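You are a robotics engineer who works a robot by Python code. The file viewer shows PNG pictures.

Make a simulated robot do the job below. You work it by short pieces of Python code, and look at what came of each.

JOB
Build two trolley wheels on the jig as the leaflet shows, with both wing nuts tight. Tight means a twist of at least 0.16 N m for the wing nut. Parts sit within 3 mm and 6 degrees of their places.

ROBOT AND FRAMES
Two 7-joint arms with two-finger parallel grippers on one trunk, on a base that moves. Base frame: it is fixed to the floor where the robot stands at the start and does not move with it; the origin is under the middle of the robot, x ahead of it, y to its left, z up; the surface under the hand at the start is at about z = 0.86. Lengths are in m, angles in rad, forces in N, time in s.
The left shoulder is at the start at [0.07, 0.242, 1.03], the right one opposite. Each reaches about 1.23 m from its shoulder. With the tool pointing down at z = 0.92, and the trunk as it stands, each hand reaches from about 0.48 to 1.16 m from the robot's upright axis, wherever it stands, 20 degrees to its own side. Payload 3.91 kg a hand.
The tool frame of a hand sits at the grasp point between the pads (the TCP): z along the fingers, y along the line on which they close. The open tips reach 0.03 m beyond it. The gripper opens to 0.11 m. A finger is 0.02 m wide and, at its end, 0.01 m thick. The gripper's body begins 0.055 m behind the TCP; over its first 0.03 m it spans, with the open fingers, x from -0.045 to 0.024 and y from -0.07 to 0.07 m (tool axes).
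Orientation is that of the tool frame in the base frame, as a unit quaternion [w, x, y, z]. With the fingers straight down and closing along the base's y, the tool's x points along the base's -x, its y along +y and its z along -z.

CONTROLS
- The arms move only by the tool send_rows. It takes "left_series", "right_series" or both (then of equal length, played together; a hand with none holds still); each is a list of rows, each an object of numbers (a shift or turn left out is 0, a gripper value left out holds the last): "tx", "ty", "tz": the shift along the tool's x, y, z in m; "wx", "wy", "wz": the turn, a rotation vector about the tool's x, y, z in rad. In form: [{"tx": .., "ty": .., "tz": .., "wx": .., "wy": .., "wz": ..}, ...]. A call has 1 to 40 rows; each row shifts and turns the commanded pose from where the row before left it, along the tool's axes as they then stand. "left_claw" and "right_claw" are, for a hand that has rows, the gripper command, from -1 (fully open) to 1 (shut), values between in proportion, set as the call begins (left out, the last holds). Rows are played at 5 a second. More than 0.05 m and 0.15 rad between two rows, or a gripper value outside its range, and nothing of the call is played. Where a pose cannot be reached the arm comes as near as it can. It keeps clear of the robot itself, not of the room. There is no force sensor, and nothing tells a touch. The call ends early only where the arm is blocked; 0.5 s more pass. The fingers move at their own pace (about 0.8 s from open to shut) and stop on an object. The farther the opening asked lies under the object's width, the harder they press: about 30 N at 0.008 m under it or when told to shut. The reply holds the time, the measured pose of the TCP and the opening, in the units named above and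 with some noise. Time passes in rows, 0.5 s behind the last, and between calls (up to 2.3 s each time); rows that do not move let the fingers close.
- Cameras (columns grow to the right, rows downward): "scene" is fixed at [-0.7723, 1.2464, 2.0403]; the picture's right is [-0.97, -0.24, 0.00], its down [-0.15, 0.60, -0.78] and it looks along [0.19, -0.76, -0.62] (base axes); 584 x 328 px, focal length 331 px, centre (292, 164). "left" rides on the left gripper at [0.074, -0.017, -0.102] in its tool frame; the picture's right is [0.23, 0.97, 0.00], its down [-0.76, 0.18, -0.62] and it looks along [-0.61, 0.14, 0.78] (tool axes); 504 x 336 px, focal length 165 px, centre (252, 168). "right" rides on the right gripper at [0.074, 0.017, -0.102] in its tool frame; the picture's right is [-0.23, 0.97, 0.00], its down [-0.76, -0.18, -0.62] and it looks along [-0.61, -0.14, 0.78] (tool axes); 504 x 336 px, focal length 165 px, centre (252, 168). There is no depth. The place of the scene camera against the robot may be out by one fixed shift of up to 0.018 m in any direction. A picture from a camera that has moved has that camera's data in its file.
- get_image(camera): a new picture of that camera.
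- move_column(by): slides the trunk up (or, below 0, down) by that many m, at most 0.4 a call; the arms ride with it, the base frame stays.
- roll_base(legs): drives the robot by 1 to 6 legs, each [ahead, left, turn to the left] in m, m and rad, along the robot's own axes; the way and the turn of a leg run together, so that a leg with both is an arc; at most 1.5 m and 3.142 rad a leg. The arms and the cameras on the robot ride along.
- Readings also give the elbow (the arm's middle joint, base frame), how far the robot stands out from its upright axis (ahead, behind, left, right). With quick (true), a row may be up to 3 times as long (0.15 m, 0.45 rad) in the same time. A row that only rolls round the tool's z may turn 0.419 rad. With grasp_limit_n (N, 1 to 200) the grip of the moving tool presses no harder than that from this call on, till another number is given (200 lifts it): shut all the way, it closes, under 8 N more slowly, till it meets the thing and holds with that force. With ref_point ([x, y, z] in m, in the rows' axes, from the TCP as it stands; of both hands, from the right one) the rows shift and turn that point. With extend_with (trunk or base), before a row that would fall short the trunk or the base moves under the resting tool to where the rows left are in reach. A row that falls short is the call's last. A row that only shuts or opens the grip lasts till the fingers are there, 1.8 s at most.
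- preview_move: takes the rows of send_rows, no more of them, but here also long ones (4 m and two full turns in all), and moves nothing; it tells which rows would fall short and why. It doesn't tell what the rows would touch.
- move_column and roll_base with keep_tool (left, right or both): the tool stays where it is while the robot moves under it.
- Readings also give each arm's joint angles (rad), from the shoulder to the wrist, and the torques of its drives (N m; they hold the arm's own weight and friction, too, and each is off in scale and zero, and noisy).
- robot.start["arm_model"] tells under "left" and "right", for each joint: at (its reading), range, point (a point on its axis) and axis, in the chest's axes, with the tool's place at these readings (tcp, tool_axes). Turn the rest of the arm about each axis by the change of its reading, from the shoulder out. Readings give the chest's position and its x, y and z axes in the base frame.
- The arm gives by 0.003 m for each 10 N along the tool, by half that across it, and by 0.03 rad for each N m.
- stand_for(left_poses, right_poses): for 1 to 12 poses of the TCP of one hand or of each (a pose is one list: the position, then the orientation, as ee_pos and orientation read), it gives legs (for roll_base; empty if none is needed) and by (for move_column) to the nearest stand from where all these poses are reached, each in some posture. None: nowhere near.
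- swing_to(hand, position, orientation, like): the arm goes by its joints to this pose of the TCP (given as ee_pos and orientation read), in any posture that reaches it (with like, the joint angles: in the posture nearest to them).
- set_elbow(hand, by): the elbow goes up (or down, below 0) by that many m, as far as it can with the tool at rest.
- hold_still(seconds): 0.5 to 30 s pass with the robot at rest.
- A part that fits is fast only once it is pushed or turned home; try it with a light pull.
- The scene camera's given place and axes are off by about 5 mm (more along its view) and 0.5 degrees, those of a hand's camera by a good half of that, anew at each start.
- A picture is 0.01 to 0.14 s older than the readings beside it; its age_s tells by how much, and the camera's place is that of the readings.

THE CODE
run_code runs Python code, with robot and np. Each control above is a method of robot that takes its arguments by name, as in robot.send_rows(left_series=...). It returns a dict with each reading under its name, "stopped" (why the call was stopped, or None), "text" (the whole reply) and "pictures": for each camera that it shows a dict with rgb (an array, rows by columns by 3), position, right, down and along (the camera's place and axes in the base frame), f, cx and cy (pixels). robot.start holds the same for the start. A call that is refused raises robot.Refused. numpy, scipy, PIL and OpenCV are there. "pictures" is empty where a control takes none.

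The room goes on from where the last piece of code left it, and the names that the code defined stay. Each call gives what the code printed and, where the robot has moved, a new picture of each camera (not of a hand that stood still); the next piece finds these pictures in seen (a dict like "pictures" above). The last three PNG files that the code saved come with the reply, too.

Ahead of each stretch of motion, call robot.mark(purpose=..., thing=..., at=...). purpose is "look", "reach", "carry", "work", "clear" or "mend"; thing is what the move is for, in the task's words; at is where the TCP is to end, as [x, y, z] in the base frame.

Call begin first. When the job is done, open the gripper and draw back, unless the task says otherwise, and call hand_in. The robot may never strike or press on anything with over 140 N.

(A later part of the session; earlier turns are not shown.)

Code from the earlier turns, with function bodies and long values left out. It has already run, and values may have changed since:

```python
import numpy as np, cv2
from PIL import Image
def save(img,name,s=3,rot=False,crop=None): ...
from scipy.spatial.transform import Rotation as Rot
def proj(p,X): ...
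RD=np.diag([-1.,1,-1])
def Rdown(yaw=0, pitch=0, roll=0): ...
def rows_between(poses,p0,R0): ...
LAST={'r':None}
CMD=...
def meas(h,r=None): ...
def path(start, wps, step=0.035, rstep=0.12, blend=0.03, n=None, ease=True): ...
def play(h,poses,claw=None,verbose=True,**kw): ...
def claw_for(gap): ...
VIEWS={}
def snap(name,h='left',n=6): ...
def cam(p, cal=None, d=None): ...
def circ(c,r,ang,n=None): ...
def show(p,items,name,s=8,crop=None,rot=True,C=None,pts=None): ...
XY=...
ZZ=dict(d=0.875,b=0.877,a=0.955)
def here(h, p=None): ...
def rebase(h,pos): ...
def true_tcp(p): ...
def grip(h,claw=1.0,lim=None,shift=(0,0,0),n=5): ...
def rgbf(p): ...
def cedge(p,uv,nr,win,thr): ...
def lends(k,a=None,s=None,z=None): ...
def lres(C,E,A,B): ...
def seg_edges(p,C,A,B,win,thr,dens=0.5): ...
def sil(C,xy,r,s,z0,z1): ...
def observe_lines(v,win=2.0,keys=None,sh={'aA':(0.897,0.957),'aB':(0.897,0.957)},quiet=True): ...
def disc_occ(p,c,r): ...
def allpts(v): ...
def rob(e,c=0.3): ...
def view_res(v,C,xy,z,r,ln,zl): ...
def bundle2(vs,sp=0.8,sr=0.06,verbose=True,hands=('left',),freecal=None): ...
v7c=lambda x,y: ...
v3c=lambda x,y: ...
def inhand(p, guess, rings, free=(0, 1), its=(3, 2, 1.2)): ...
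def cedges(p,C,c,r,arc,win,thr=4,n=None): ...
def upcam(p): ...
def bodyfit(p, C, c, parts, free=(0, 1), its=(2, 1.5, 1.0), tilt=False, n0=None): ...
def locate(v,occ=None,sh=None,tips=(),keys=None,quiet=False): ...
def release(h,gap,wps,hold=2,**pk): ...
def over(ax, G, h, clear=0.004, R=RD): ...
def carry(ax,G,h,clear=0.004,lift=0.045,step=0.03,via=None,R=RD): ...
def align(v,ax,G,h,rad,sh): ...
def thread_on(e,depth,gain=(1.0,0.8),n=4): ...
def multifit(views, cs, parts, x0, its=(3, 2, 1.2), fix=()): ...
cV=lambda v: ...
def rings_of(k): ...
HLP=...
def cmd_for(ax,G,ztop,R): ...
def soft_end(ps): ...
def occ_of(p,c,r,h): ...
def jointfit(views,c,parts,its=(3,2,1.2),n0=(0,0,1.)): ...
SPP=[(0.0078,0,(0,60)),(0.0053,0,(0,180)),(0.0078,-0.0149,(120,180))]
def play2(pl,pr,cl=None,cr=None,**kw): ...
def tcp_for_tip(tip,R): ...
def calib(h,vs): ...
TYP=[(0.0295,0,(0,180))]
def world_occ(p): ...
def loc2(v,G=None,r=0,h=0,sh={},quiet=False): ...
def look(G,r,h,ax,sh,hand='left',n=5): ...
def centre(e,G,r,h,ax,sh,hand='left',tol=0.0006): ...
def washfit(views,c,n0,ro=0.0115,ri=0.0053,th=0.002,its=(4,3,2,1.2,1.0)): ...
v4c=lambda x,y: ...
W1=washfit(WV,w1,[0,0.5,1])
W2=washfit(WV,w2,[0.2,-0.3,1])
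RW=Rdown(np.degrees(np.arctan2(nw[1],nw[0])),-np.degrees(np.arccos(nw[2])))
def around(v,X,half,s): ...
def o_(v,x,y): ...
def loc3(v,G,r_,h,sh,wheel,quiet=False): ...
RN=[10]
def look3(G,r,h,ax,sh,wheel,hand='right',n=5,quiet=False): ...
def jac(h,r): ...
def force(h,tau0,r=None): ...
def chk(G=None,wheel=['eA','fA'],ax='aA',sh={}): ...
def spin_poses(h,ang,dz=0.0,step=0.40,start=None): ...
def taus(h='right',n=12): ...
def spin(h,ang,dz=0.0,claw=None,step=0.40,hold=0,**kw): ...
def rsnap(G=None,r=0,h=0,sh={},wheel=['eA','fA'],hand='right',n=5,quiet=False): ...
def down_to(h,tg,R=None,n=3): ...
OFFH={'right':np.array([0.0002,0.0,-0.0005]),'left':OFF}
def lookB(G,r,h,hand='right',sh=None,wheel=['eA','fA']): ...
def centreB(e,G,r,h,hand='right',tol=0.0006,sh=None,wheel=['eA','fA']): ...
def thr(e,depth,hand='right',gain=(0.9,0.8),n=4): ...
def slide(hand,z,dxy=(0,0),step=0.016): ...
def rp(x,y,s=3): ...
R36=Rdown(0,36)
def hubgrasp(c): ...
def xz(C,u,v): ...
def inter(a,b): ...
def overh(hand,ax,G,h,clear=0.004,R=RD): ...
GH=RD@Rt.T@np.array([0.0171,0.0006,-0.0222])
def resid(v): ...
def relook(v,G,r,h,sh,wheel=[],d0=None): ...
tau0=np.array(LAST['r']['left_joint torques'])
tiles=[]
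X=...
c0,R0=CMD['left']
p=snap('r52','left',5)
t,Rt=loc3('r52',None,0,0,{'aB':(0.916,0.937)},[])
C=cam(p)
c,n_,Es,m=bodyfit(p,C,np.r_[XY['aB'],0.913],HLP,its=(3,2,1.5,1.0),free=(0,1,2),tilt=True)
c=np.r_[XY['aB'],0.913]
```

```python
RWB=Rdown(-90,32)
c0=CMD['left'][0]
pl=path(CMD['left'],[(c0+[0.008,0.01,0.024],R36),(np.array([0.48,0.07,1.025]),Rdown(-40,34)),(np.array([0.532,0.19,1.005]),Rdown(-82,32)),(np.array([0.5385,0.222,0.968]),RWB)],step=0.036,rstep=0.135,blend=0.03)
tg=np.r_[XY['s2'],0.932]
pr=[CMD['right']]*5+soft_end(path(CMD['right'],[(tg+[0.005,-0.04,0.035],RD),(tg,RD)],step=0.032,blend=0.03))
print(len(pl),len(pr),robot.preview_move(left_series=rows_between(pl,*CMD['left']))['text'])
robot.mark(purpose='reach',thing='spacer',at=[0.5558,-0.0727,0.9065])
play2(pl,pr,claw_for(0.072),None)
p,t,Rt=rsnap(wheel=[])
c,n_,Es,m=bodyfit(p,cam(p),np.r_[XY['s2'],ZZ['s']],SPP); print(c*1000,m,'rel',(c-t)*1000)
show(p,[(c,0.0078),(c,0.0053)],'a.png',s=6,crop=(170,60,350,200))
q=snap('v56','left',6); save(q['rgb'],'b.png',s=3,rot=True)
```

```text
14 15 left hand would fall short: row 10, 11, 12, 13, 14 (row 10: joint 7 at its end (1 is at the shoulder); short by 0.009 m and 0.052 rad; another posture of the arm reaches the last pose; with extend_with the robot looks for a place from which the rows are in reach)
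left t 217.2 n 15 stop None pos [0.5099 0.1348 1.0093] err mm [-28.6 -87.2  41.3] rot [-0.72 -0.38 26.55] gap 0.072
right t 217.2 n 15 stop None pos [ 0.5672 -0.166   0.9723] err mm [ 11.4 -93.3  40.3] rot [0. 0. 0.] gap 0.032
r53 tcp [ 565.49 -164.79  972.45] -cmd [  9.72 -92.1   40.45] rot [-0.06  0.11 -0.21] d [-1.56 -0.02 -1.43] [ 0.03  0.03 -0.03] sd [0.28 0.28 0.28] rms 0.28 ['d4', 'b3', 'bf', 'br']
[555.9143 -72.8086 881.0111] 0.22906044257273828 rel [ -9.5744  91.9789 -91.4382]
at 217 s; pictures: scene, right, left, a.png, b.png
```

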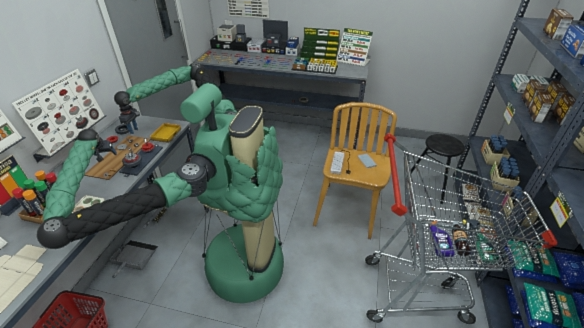

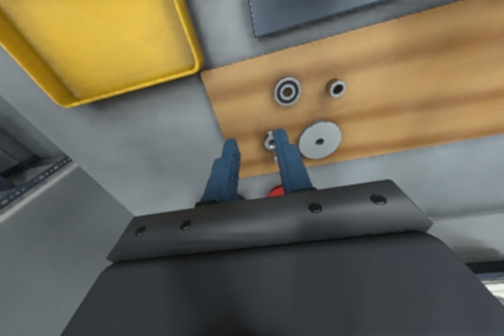

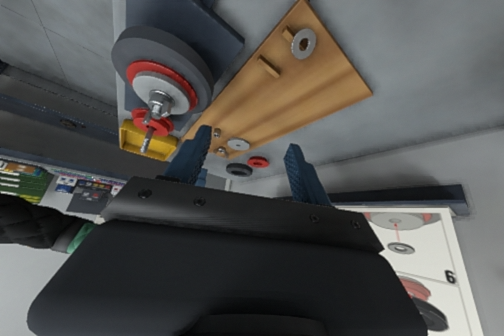

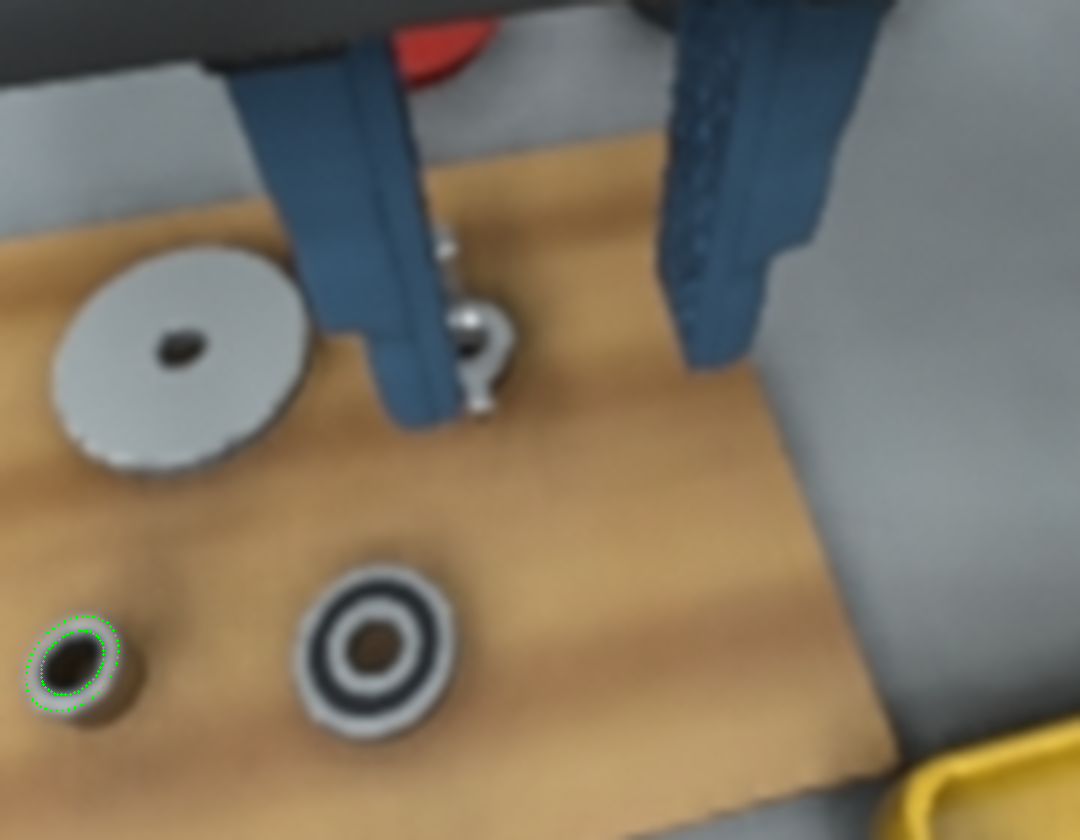

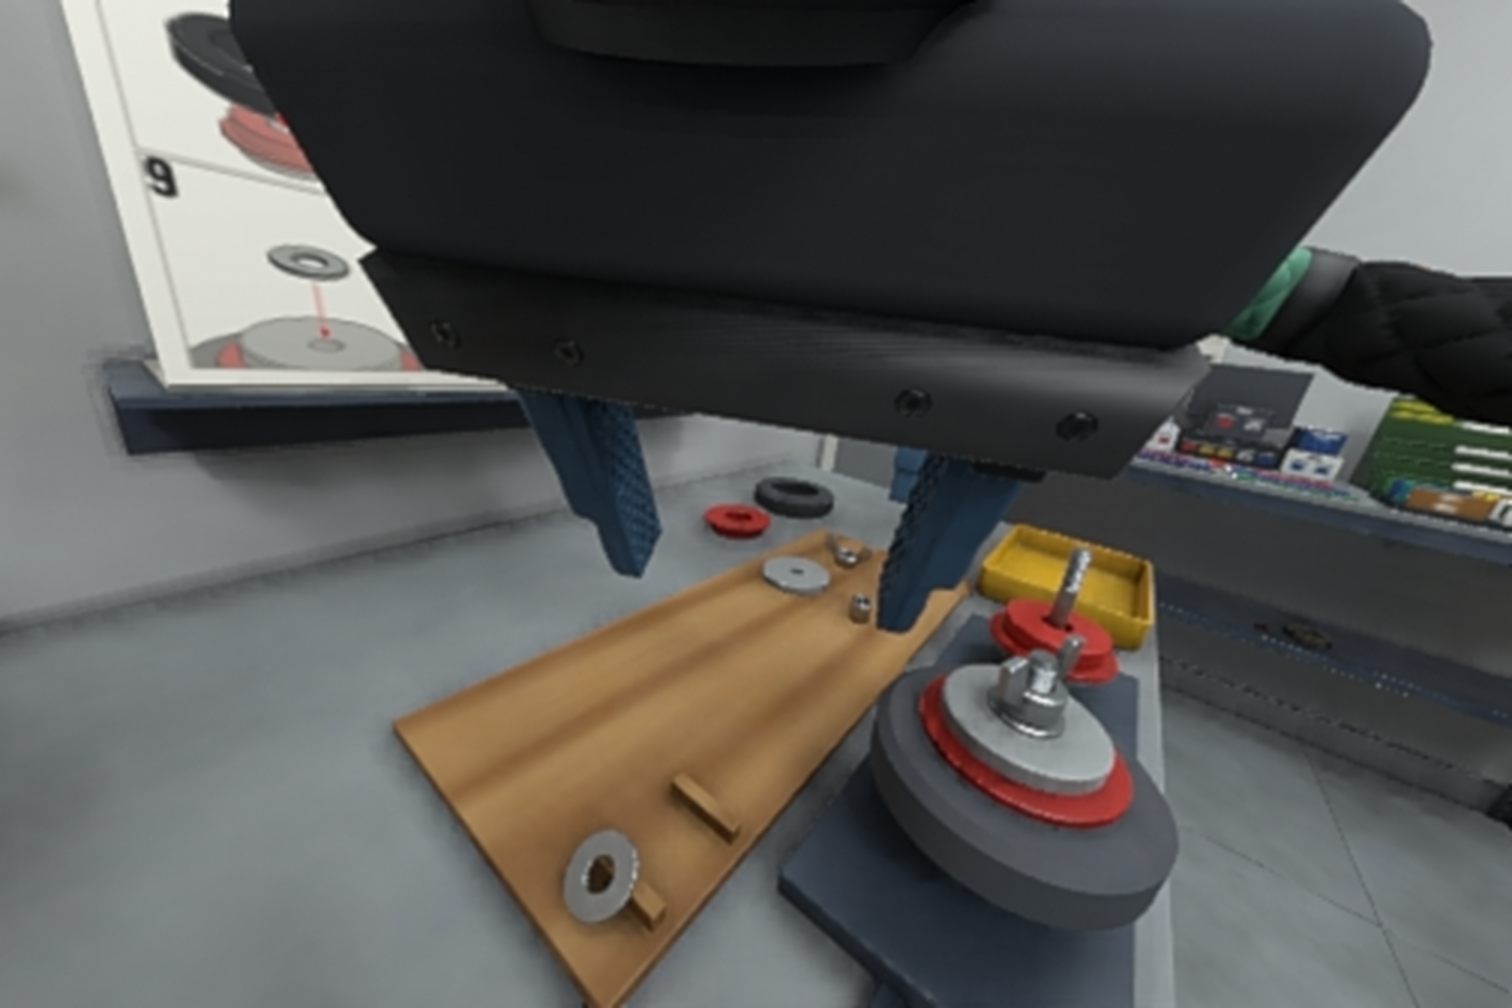

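```python
print(LAST['r']['text'][:700]); print(pr[9][0],pl[9][0],np.degrees(Rot.from_matrix(meas('left')[1]@pl[9][1].T).as_rotvec()))
print([k for k in LAST['r'].keys()])
print(LAST['r']['left_joint angles'],LAST['r']['left_elbow'])
```

```text
t: 217.2
left_ee_pos: [0.5099, 0.1348, 1.0093]
left_orientation: [0.241, 0.505, 0.816, -0.147]
left_finger_gap: 0.072
left_joint angles: [1.691, 1.004, -1.386, 2.227, -1.435, 1.187, -2.993]
left_joint torques: [36.72, -3.69, 13.79, -2.66, 0.28, -0.32, 0.03]
left_elbow: [0.2607, 0.6822, 1.0753]
left hand out of reach, approached as far as the arm can: row 10 (row 10: joint 7 at its end (1 is at the shoulder); short by 0.009 m and 0.052 rad)
right_ee_pos: [0.5672, -0.166, 0.9723]
right_orientation: [0.0, 0.0, 1.0, 0.0]
right_finger_gap: 0.032
right_joint angles: [1.943, 0.815, -1.751, 1.993, -1.309, 1.55, -1.983]
right_joint torques: [28.29, -8.35, 11.03, -9.18, 0.0, -0.82, -0.19]
right_elbow:
[ 0.5661 -0.1678  0.9734] [0.5128 0.1456 1.0124] [-0.0335 -0.0467  3.0232]
['stopped', 'text', 't', 'left_ee_pos', 'left_orientation', 'left_finger_gap', 'left_joint angles', 'left_joint torques', 'left_elbow', 'left hand out of reach, approached as far as the arm can', 'right_ee_pos', 'right_orientation', 'right_finger_gap', 'right_joint angles', 'right_joint torques', 'right_elbow', "left joints allow a turn about the tool's z of", "right joints allow a turn about the tool's z of", 'trunk travel left (down, up)', 'robot x, y, heading', 'stands out', 'chest position', 'chest axes', 'pictures']
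[1.691, 1.004, -1.386, 2.227, -1.435, 1.187, -2.993] [0.2607, 0.6822, 1.0753]
at 217 s; pictures: none, as the robot has not moved
```

```python
CMD['right']=(np.array([0.5657,-0.1665,0.9736]),RD.copy()); CMD['left']=meas('left')
robot.mark(purpose='reach',thing='spacer',at=[0.5558,-0.0727,0.9065])
tg=np.r_[XY['s2'],0.932]
play('right',soft_end(path(CMD['right'],[(tg+[0.002,-0.02,0.018],RD),(tg,RD)],step=0.03,blend=0.02)))
p,t,Rt=rsnap(wheel=[])
c,n_,Es,m=bodyfit(p,cam(p),np.r_[XY['s2'],ZZ['s']],SPP); print(c*1000,m,'rel',(c-t)*1000)
show(p,[(c,0.0078),(c,0.0053)],'a.png',s=6,crop=(170,60,350,200))
```

```text
right t 219.5 n 6 stop None pos [ 0.5554 -0.0739  0.9311] err mm [-0.4 -1.2 -0.9] rot [-0.11  0.    0.  ] gap 0.032
r54 tcp [556.91 -73.27 931.71] -cmd [ 1.14 -0.58 -0.29] rot [ 0.02  0.07 -0.2 ] d [ 0.69  1.35 -1.6 ] [ 0.12 -0.   -0.03] sd [0.17 0.21 0.18] rms 0.33 ['d4', 'b3', 'pf', 'pr', 'bf', 'bl', 'br']
[555.7109 -73.0734 881.0111] 0.20902069636417264 rel [ -1.1965   0.1999 -50.6993]
at 219 s; pictures: scene, right, a.png
```

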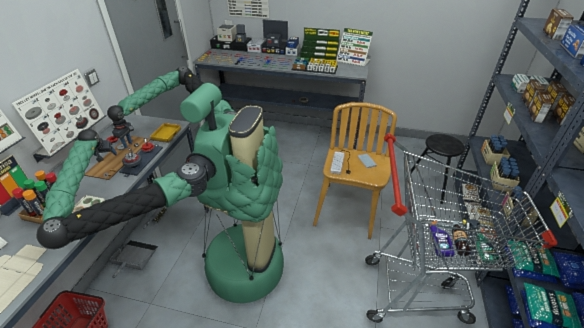

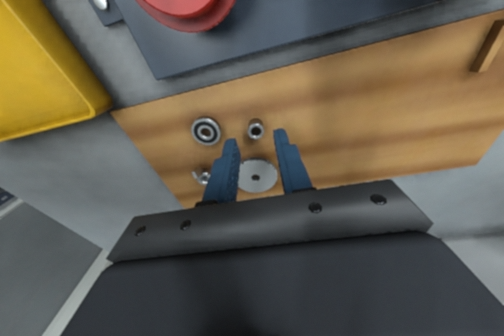

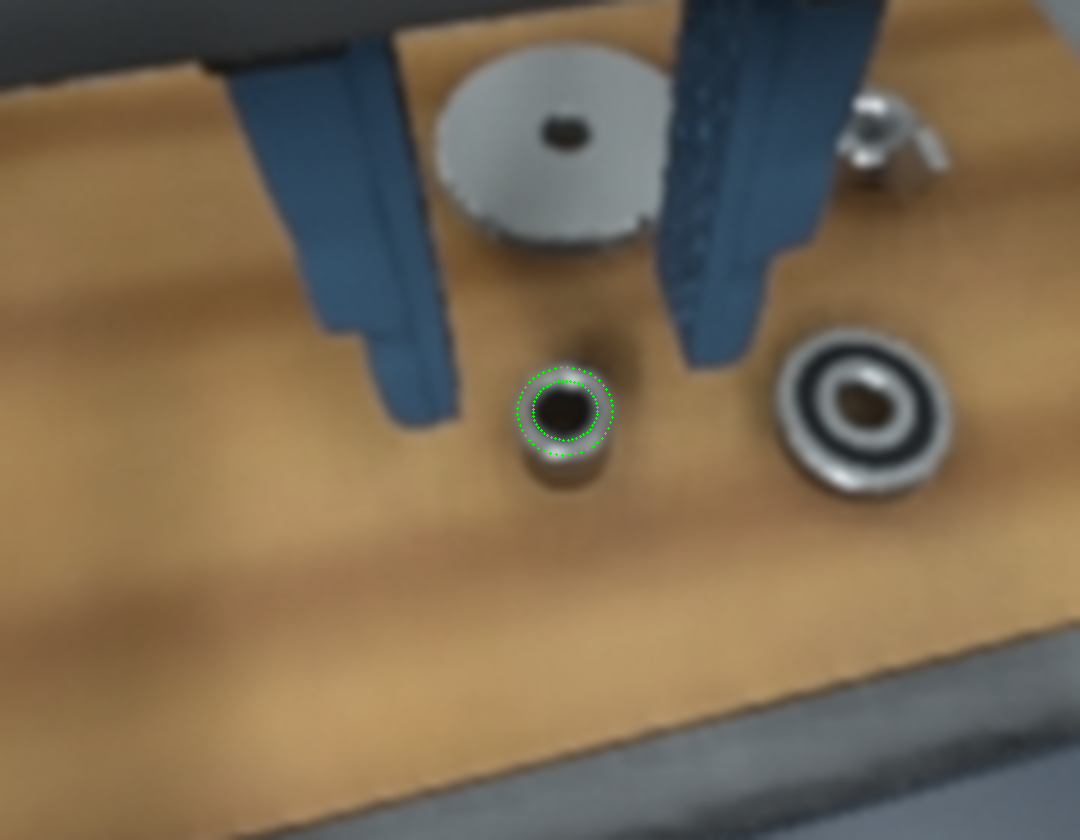

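```python
down_to('right',CMD['right'][0]+[-0.0011,0.0002,-0.0243])
grip('right',1.0,20,n=3)
p,t,Rt=rsnap(np.array([0,0,-0.026]),0.008,0.0155,wheel=[])
G0=RD@Rt.T@(np.r_[XY['s2'],ZZ['s']]-t)
GS,n_,Es,m=bodyfit(p,upcam(p),G0,SPP); print(G0*1000,GS*1000,m, LAST['r']['right_joint torques'])
show(p,[(GS,0.0078),(GS,0.0053),(GS-[0,0,0.0149],0.0078)],'a.png',s=12,crop=(225,110,290,175),C=upcam(p))
if abs(LAST['r']['right_finger_gap']-0.015)<0.002 and np.hypot(*GS[:2])<0.003:
    robot.mark(purpose='carry',thing='spacer',at=[0.4394,-0.0864,0.948])
    c0=CMD['right'][0]
    play('right',path(CMD['right'],[(c0+[-0.002,0,0.05],RD),(np.array([0.53,-0.078,1.005]),RD),(np.array([0.49,-0.084,1.016]),RD)],step=0.032,blend=0.03))
    p,t,Rt=rsnap(GS,0.008,0.0155); C=cam(p)
    c,n_,Es,m=bodyfit(p,C,np.r_[XY['aB'],0.913],[(0.0085,0,(0,180)),(0.0346,-0.0125,(0,180))],its=(2,1.5,1.0),free=(0,1,2)); print('hub',c*1000,m)
    ct,n_,Es,m=bodyfit(p,C,np.r_[XY['aB'],ZZ['a']],[(0.0042,0,(0,180))]); print('tip',ct*1000,m)
    show(p,[(c,0.0085),(c,0.028),(c-[0,0,0.0125],0.0346),(np.r_[XY['aB'],0.9053],0.0047),(np.r_[XY['aB'],ZZ['a']],0.0044)],'b.png',s=9,crop=(195,20,305,135))
```

```text
right t 220.4 n 3 stop None pos [ 0.5563 -0.0739  0.9075] err mm [ 1.6 -1.4 -0.2] rot [-0.11  0.    0.  ] gap 0.032
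right t 222.7 n 3 stop None pos [ 0.557  -0.0726  0.9064] err mm [ 2.3 -0.1 -1.3] rot [-0.23 -0.23 -0.11] gap 0.0147
r55 tcp [557.03 -73.07 906.23] -cmd [ 2.36 -0.58 -1.47] rot [-0.19 -0.1  -0.36] d [ 0.05 -1.77 -1.75] [ 0.01  0.06 -0.31] sd [0.19 0.22 0.24] rms 0.62 ['d4', 'b3', 'pf', 'pr', 'bf', 'br']
[ -1.2998   0.4552 -25.2144] [ -1.4302   0.4455 -25.2144] 0.360219466017024 [29.07, -5.71, 10.98, -8.06, 0.0, -0.97, -0.14]
right t 224.3 n 6 stop None pos [ 0.4914 -0.0874  1.0148] err mm [ 1.4 -3.4 -1.2] rot [-0.11 -0.23 -0.11] gap 0.0146
r56 tcp [ 489.96  -85.28 1015.58] -cmd [-0.04 -1.28 -0.42] rot [-0.19 -0.32 -0.16] d [-1.04  1.75  0.32] [-0.09 -0.19  0.02] sd [0.23 0.21 0.18] rms 0.4 ['d4', 'eA', 'fA', 'pf', 'pr', 'bf', 'bl', 'br']
hub [438.4527 -86.8812 916.3558] 0.11544132694512735
tip [439.2104 -86.5034 962.3635] 0.11489187978671482
at 224 s; pictures: scene, right, a.png, b.png
```

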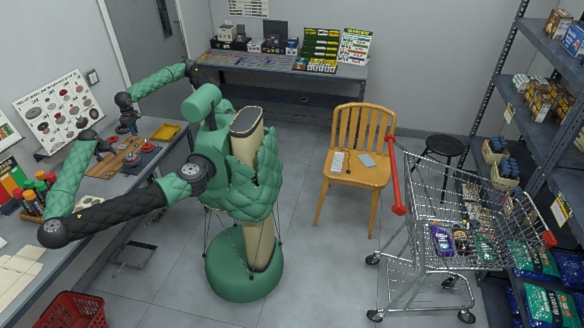

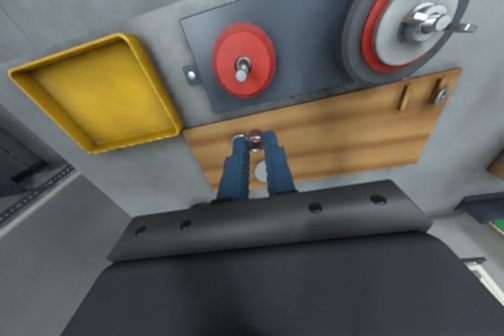

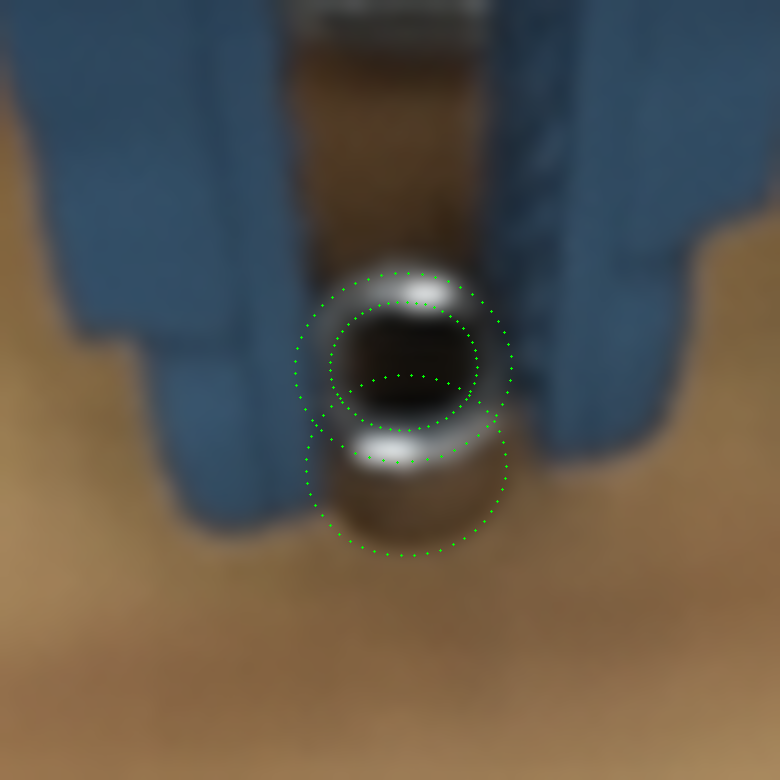

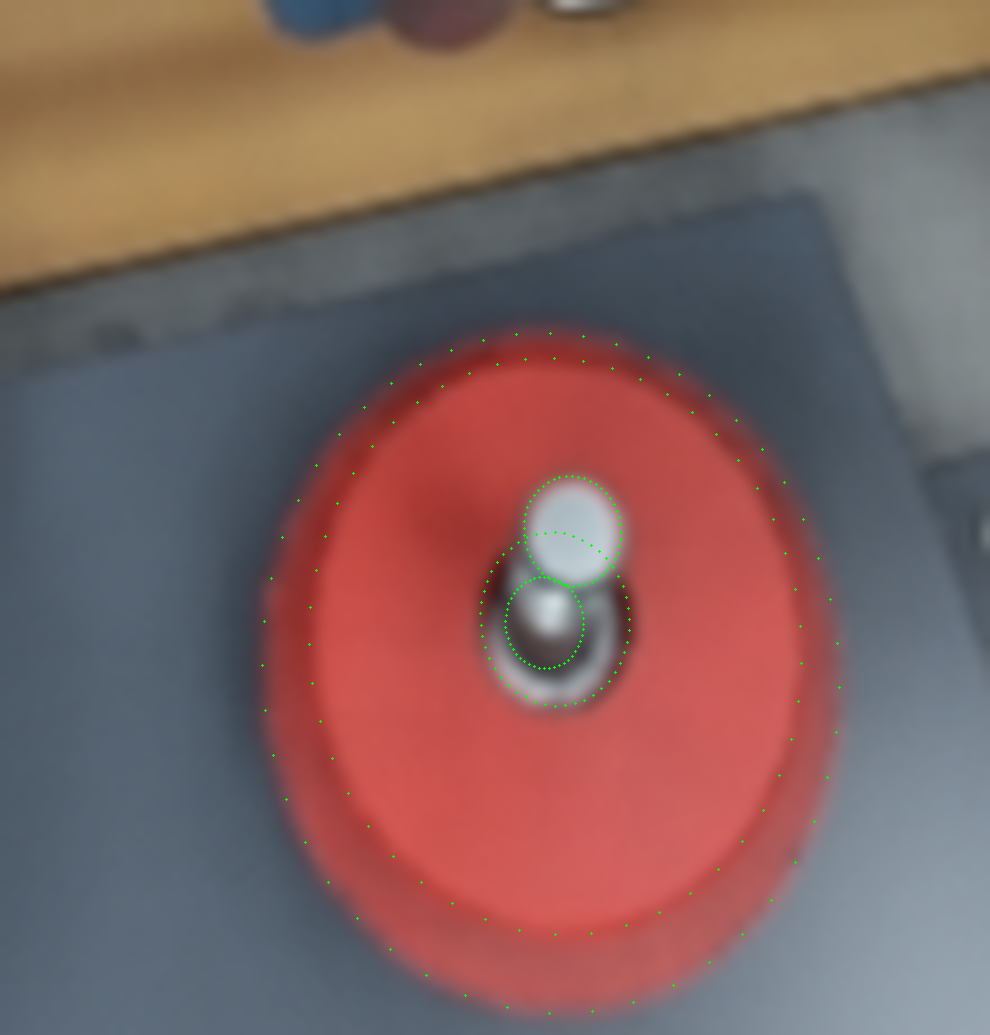

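```python
for v in ('r55','r56'):
    p=VIEWS[v]; U=upcam(p)
    g,Es,m,_=inhand(p,np.array([-0.0008,0,-0.0252]),[dict(r=0.0053,pol=-1,ch='g',arc=(0,180))],its=(1.5,1.2)); print(v,'hole',g*1000,m)
    g,n_,Es,m=bodyfit(p,U,np.array([-0.0008,0,-0.0252]),[(0.0078,-0.0149,(120,180))],its=(1.5,1.2)); print(v,'foot',g*1000,m)
    g,n_,Es,m=bodyfit(p,U,np.array([-0.0008,0,-0.0252]),[(0.0078,0,(0,45))],its=(1.5,1.2),free=(0,)); print(v,'far',g*1000,m)
g=np.array([-0.0008,0,-0.0252]); show(p,[(g,0.0078),(g,0.0053),(g-[0,0,0.0149],0.0078)],'a.png',s=12,crop=(225,110,290,175),C=U)
for v in ('v24','v25','v26','v27','v28'):
    if v in VIEWS:
        q=VIEWS[v]; c,n_,Es,m=bodyfit(q,cam(q),np.r_[XY['aA'],0.913],[(0.0085,0,(0,180)),(0.0346,-0.0125,(0,180))],its=(2,1.5,1.0),free=(0,1,2)); print(v,q['cmd'][0].round(3),round(q['r']['t']),None if c is None else c*1000,m)
```

```text
r55 hole [ -1.7628   0.3713 -25.2   ] 0.47604026651622006
r55 foot [ -1.0347  -0.208  -25.2   ] 0.05274038809169257
r55 far [ -1.6799   0.     -25.2   ] 0.2862417247420266
r56 hole [ -2.3614  -0.517  -25.2   ] 0.464564412861252
r56 foot [ -1.0814  -0.1976 -25.2   ] 0.03800674545257414
r56 far [ -2.1998   0.     -25.2   ] 0.08635919089486005
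v24 [0.433 0.056 0.936] 43 [440.8621  57.8563 912.5618] 0.13916935965502833
v25 [0.487 0.05  0.962] 45 [438.3579  56.7116 915.3996] 0.15740462265400035
v26 [ 0.538 -0.026  0.904] 47 [439.4235  56.5239 912.6337] 0.20727466902963265
v27 [ 0.538 -0.025  0.908] 48 [439.4286  56.4659 912.7725] 0.20106890993727766
v28 [ 0.538 -0.025  0.908] 49 [439.6036  56.5055 912.7469] 0.21164000303254646
at 224 s; pictures: a.png
```

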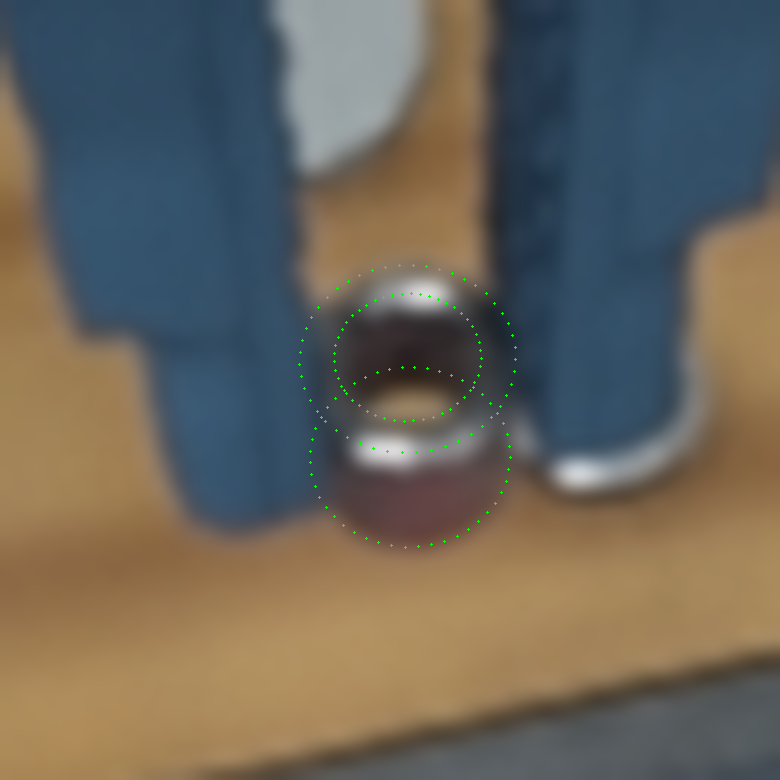

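```python
GS=np.array([-0.00115,-0.0002,-0.0252]); OFFH['right']=np.array([0.0008,0.0,-0.0012])
tg=overh('right','aB',GS,0.0155)
play('right',soft_end(path(CMD['right'],[(tg+[0.016,0.001,0.007],RD),(tg,RD)],step=0.022,blend=0.015)))
SBh={'aB':(0.916,0.937)}
e,p,t,Rt=lookB(GS,0.008,0.0155,sh=SBh)
if np.hypot(*e[:2])>0.0009: e=centreB(e,GS,0.008,0.0155,sh=SBh,tol=0.0007)
p=VIEWS['r%d'%(RN[0]-1)]; t,Rt=true_tcp(p)
show(p,[(t+Rt@RD@GS,0.0078),(t+Rt@RD@GS-[0,0,0.0149],0.0078),(np.r_[XY['aB'],ZZ['a']],0.0044),(np.r_[XY['aB'],0.913],0.0085),(np.r_[XY['aB'],0.913],0.028)],'b.png',s=9,crop=(205,70,310,175))
```

```text
right t 225.7 n 5 stop None pos [ 0.4415 -0.0872  1.0069] err mm [ 1.8 -1.  -1.4] rot [-0.23 -0.23 -0.11] gap 0.0146
r57 tcp [ 441.15  -86.3  1007.17] -cmd [ 1.4 -0.1 -1.1] rot [-0.21 -0.14 -0.2 ] d [-0.44  1.82  0.32] [-0.   -0.06 -0.05] sd [0.24 0.22 0.18] rms 0.41 ['b3', 'eA', 'fA', 'pf', 'pr', 'bl', 'br', 'pn']
r57 hole-axle [ 0.66 -0.19  4.1 ] [26.05, -8.52, 9.85, -11.19, -0.06, -0.92, -0.1]
at 226 s; pictures: scene, right, b.png
```

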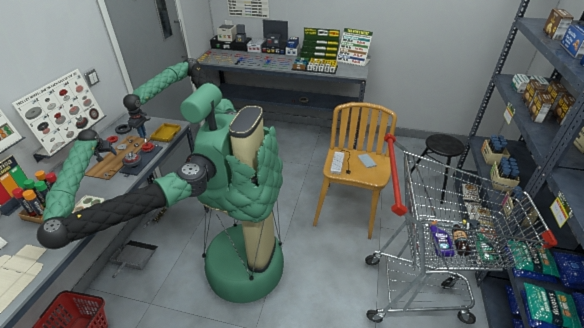

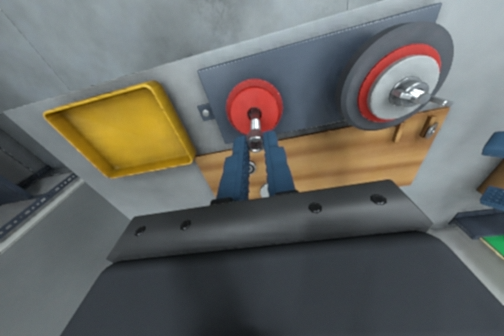

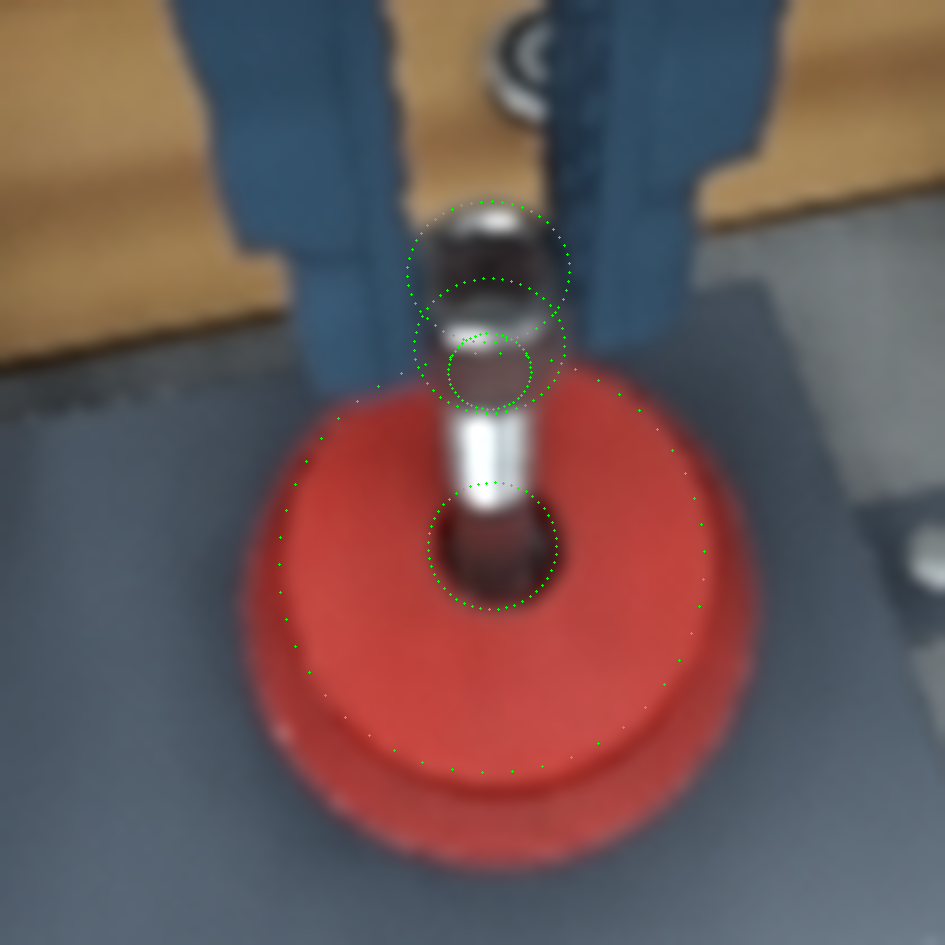

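```python
e[1]=0.0002
thr(e,0.008)
e,p,t,Rt=lookB(GS,0.008,0.0155,sh=SBh)
g,n_,Es,m=bodyfit(p,upcam(p),GS,[(0.0078,-0.0149,(120,180))],its=(1.5,1.2)); print('foot',g*1000,m)
show(p,[(t+Rt@RD@GS,0.0078),(t+Rt@RD@GS-[0,0,0.0149],0.0078),(np.r_[XY['aB'],0.913],0.0085)],'b.png',s=9,crop=(205,70,310,175))
```

```text
right t 227.0 n 4 stop None pos [ 0.4409 -0.0875  0.9939] err mm [ 1.7 -1.1 -2.3] rot [-0.34 -0.23 -0.11] gap 0.0146
r58 tcp [439.85 -85.56 995.17] -cmd [ 0.7  0.8 -1. ] rot [-0.3  -0.2  -0.18] d [-0.77  0.5   0.11] [-0.07 -0.06 -0.14] sd [0.24 0.22 0.17] rms 0.39 ['b3', 'eA', 'fA', 'pf', 'pr', 'bl', 'br', 'pn']
r58 hole-axle [-0.61  0.51 -7.9 ] [25.86, -9.22, 8.78, -12.22, 0.26, -0.99, -0.19]
foot [ -0.8984  -0.388  -25.2   ] 0.06644474925231256
at 227 s; pictures: scene, right, b.png
```

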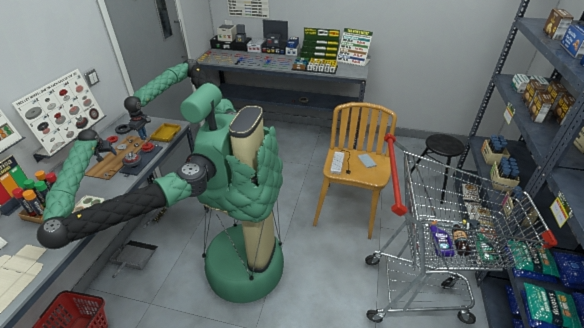

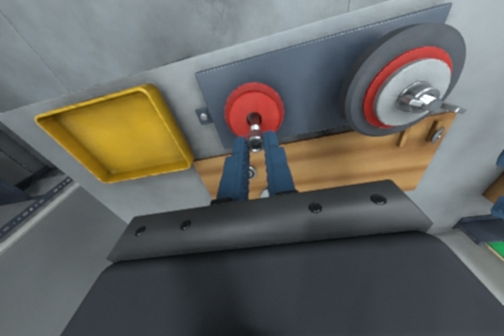

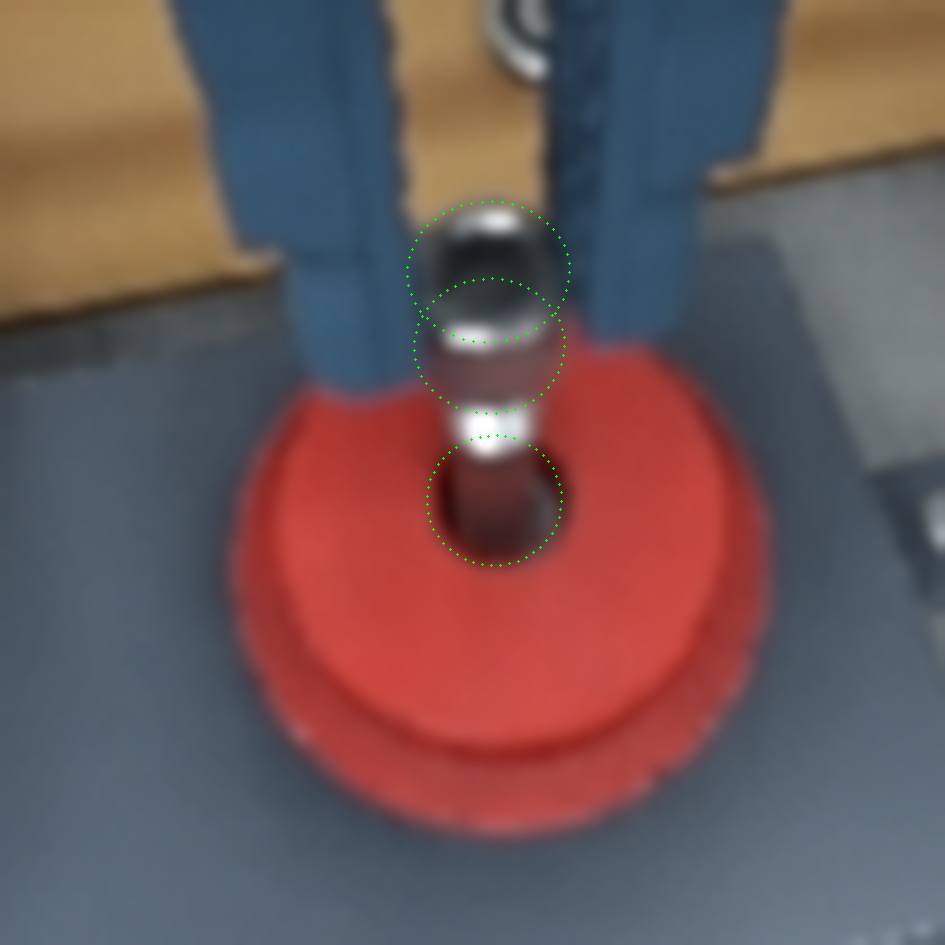

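```python
tau0=np.array(LAST['r']['right_joint torques'])
slide('right',0.9510,(0.0002,-0.0011),step=0.013)
e,p,t,Rt=lookB(GS,0.008,0.0155,sh={}); print('bottom',ZZ['a']+e[2],force('right',tau0))
g,n_,Es,m=bodyfit(p,upcam(p),GS,[(0.0078,0,(20,70))],its=(1.5,1.2),free=(0,)); print('top',g*1000,m)
show(p,[(t+Rt@RD@GS,0.0078),(t+Rt@RD@GS-[0,0,0.0149],0.0078),(np.r_[XY['aB'],0.913],0.0085),(np.r_[XY['aB'],0.913],0.028)],'b.png',s=9,crop=(205,90,310,195))
```

```text
right t 228.4 n 6 stop None pos [ 0.4422 -0.0884  0.9484] err mm [ 2.8 -0.9 -2.6] rot [-0.23 -0.11 -0.11] gap 0.0146
r59 tcp [440.58 -85.95 950.41] -cmd [ 1.23  1.51 -0.59] rot [-0.29 -0.17 -0.13] d [-1.08  0.42 -0.7 ] [-0.09 -0.   -0.  ] sd [0.18 0.15 0.14] rms 0.44 ['eA', 'fA', 'pf', 'pr', 'bl', 'pn']
r59 hole-axle [  0.1    0.12 -52.66] [25.11, -8.5, 10.32, -9.71, -0.31, -0.84, -0.23]
bottom 0.9097049995353347 [-0.148   0.7418  0.7181]
Traceback (most recent call last):
  File "code151", line 4, in <module>
    g,n_,Es,m=bodyfit(p,upcam(p),GS,[(0.0078,0,(20,70))],its=(1.5,1.2),free=(0,)); print('top',g*1000,m)
                                                                                               ~^~~~~
TypeError: unsupported operand type(s) for *: 'NoneType' and 'int'
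at 228 s; pictures: scene, right
```

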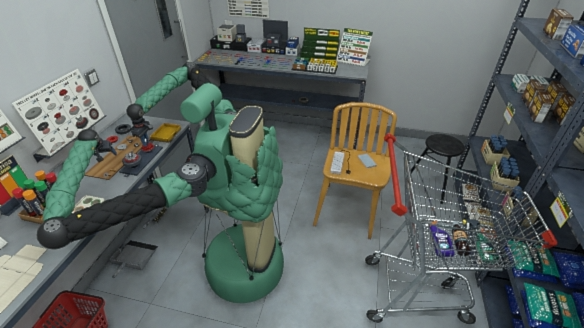

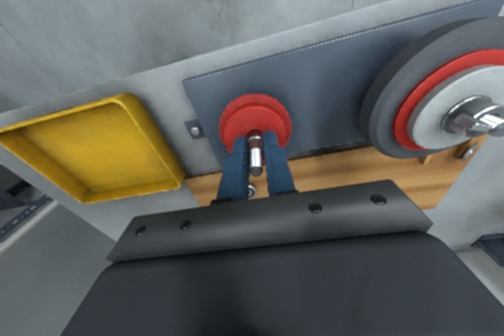

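```python
save(p['rgb'],'b.png',s=9,rot=True,crop=(205,90,310,195))
c0,R0=CMD['right']; play('right',[(c0-[0,0,0.0015],RD),(c0-[0,0,0.0025],RD)]); print(force('right',tau0))
robot.mark(purpose='clear',thing='spacer',at=[0.495,-0.105,0.97])
c0,R0=CMD['right']
release('right',0.034,[(c0+[0,0,0.018],RD),(np.array([0.47,-0.089,0.97]),RD),(np.array([0.497,-0.112,0.972]),RD)],step=0.025,blend=0.015)
p,t,Rt=rsnap(sh={}); C=cam(p)
show(p,[(np.r_[XY['aB'],0.921],0.0078),(np.r_[XY['aB'],0.913],0.028),(np.r_[XY['aB'],ZZ['a']],0.0044)],'a.png',s=9,crop=(225,5,335,120))
```

```text
right t 229.1 n 2 stop None pos [ 0.4412 -0.0886  0.9471] err mm [ 1.8 -1.1 -1.4] rot [-0.11 -0.11 -0.11] gap 0.0146
[0.0456 1.0833 1.279 ]
right t 231.2 n 7 stop None pos [ 0.4964 -0.1123  0.9716] err mm [-0.6 -0.3 -0.4] rot [-0.23 -0.11 -0.11] gap 0.0344
r60 tcp [ 496.92 -111.37  972.47] -cmd [-0.08  0.63  0.47] rot [-0.08 -0.07 -0.15] d [-1.76  1.36 -0.64] [ 0.09  0.01 -0.06] sd [0.27 0.35 0.31] rms 0.36 ['b3', 'pf', 'pr', 'bf', 'bl', 'br']
at 231 s; pictures: scene, right, b.png, a.png
```

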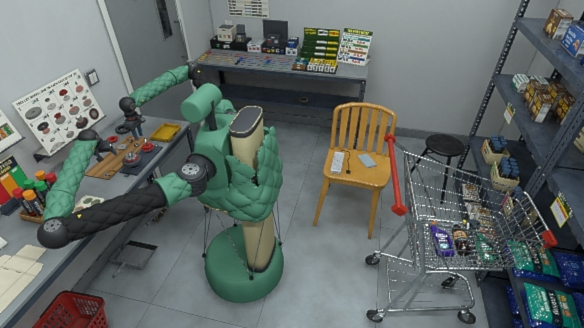

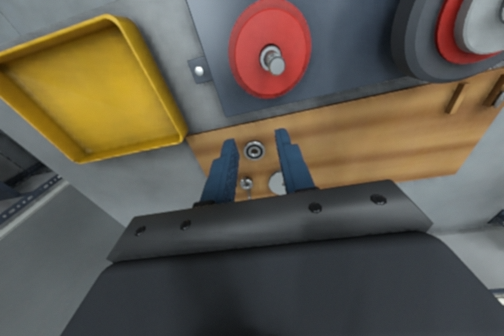

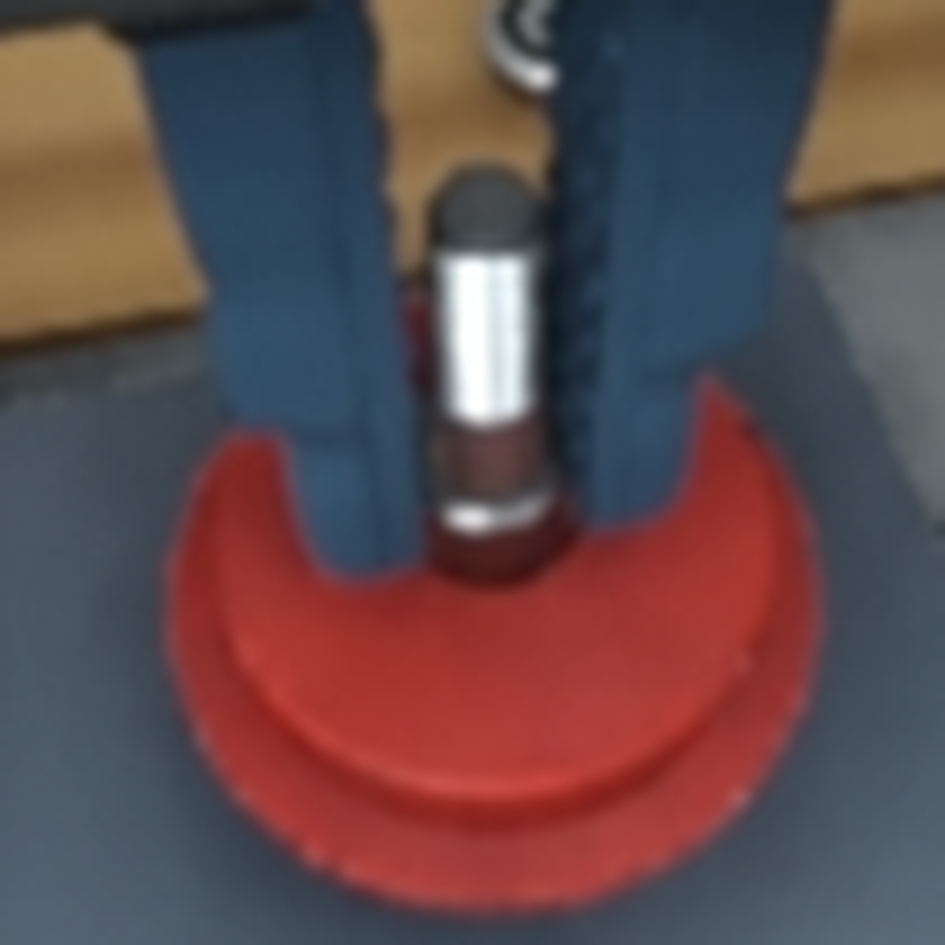

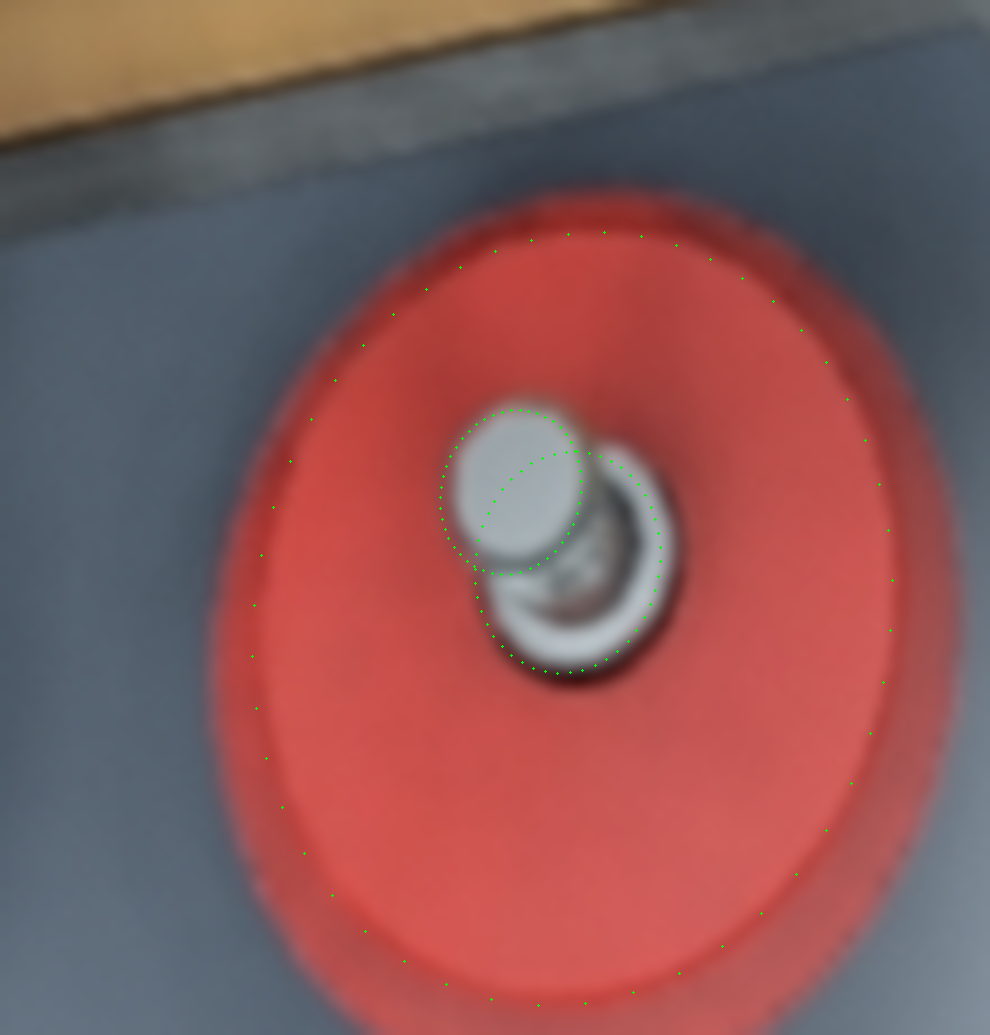

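```python
R15=Rdown(0,15)
gT=tcp_for_tip([0.7406,-0.2668,0.867],R15); pre=gT-0.033*R15[:,2]; print(gT,pre)
ps=soft_end(path(CMD['right'],[(np.array([0.68,-0.25,0.962]),Rdown(0,13)),(pre,R15)],step=0.035,blend=0.035))
pv=robot.preview_move(right_series=rows_between(ps+[(gT,R15)],*CMD['right']))['text']; print(len(ps),pv)
if pv.startswith('every'):
    robot.mark(purpose='reach',thing='tyre',at=[float(x) for x in gT])
    play('right',ps,-1.0)
    p,t,Rt=rsnap(wheel=[]); C=cam(p)
    c,n_,Es,m=bodyfit(p,C,np.r_[XY['t1'],0.8805],TYP,its=(3,2,1.5,1.0)); print(c*1000,m,'rel',(c-t)*1000)
    c2,n_,Es,m=bodyfit(p,C,c,[(0.0295,0,(0,180)),(0.05,-0.004,(30,70)),(0.05,-0.018,(110,150))],its=(2,1.5,1.0),free=(0,1,2)); print(c2*1000,m,'rel',(c2-t)*1000)
    show(p,[(c,0.0295),(c-[0,0,0.004],0.05),(c-[0,0,0.018],0.05)],'a.png',s=5,crop=(140,40,380,220))
```

```text
[ 0.7319 -0.2668  0.8994] [ 0.7234 -0.2668  0.9312]
11 every row is in reach
right t 234.4 n 11 stop None pos [ 0.7246 -0.2662  0.931 ] err mm [ 1.2  0.6 -0.2] rot [-0.13 -0.29  0.1 ] gap 0.11
r61 tcp [ 723.06 -265.52  928.92] -cmd [-0.33  1.28 -2.31] rot [-0.09 -0.16  0.1 ] d [-1.18  1.13 -1.31] [ 0.    0.02 -0.  ] sd [0.18 0.3  0.31] rms 0.27 ['u2', 'bf']
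[ 740.5566 -266.6555  880.5   ] 0.22320737133169702 rel [ 17.5001  -1.136  -48.4228]
[ 741.3604 -266.6076  879.7283] 0.23024404059501466 rel [ 18.304   -1.0882 -49.1944]
at 234 s; pictures: scene, right, a.png
```

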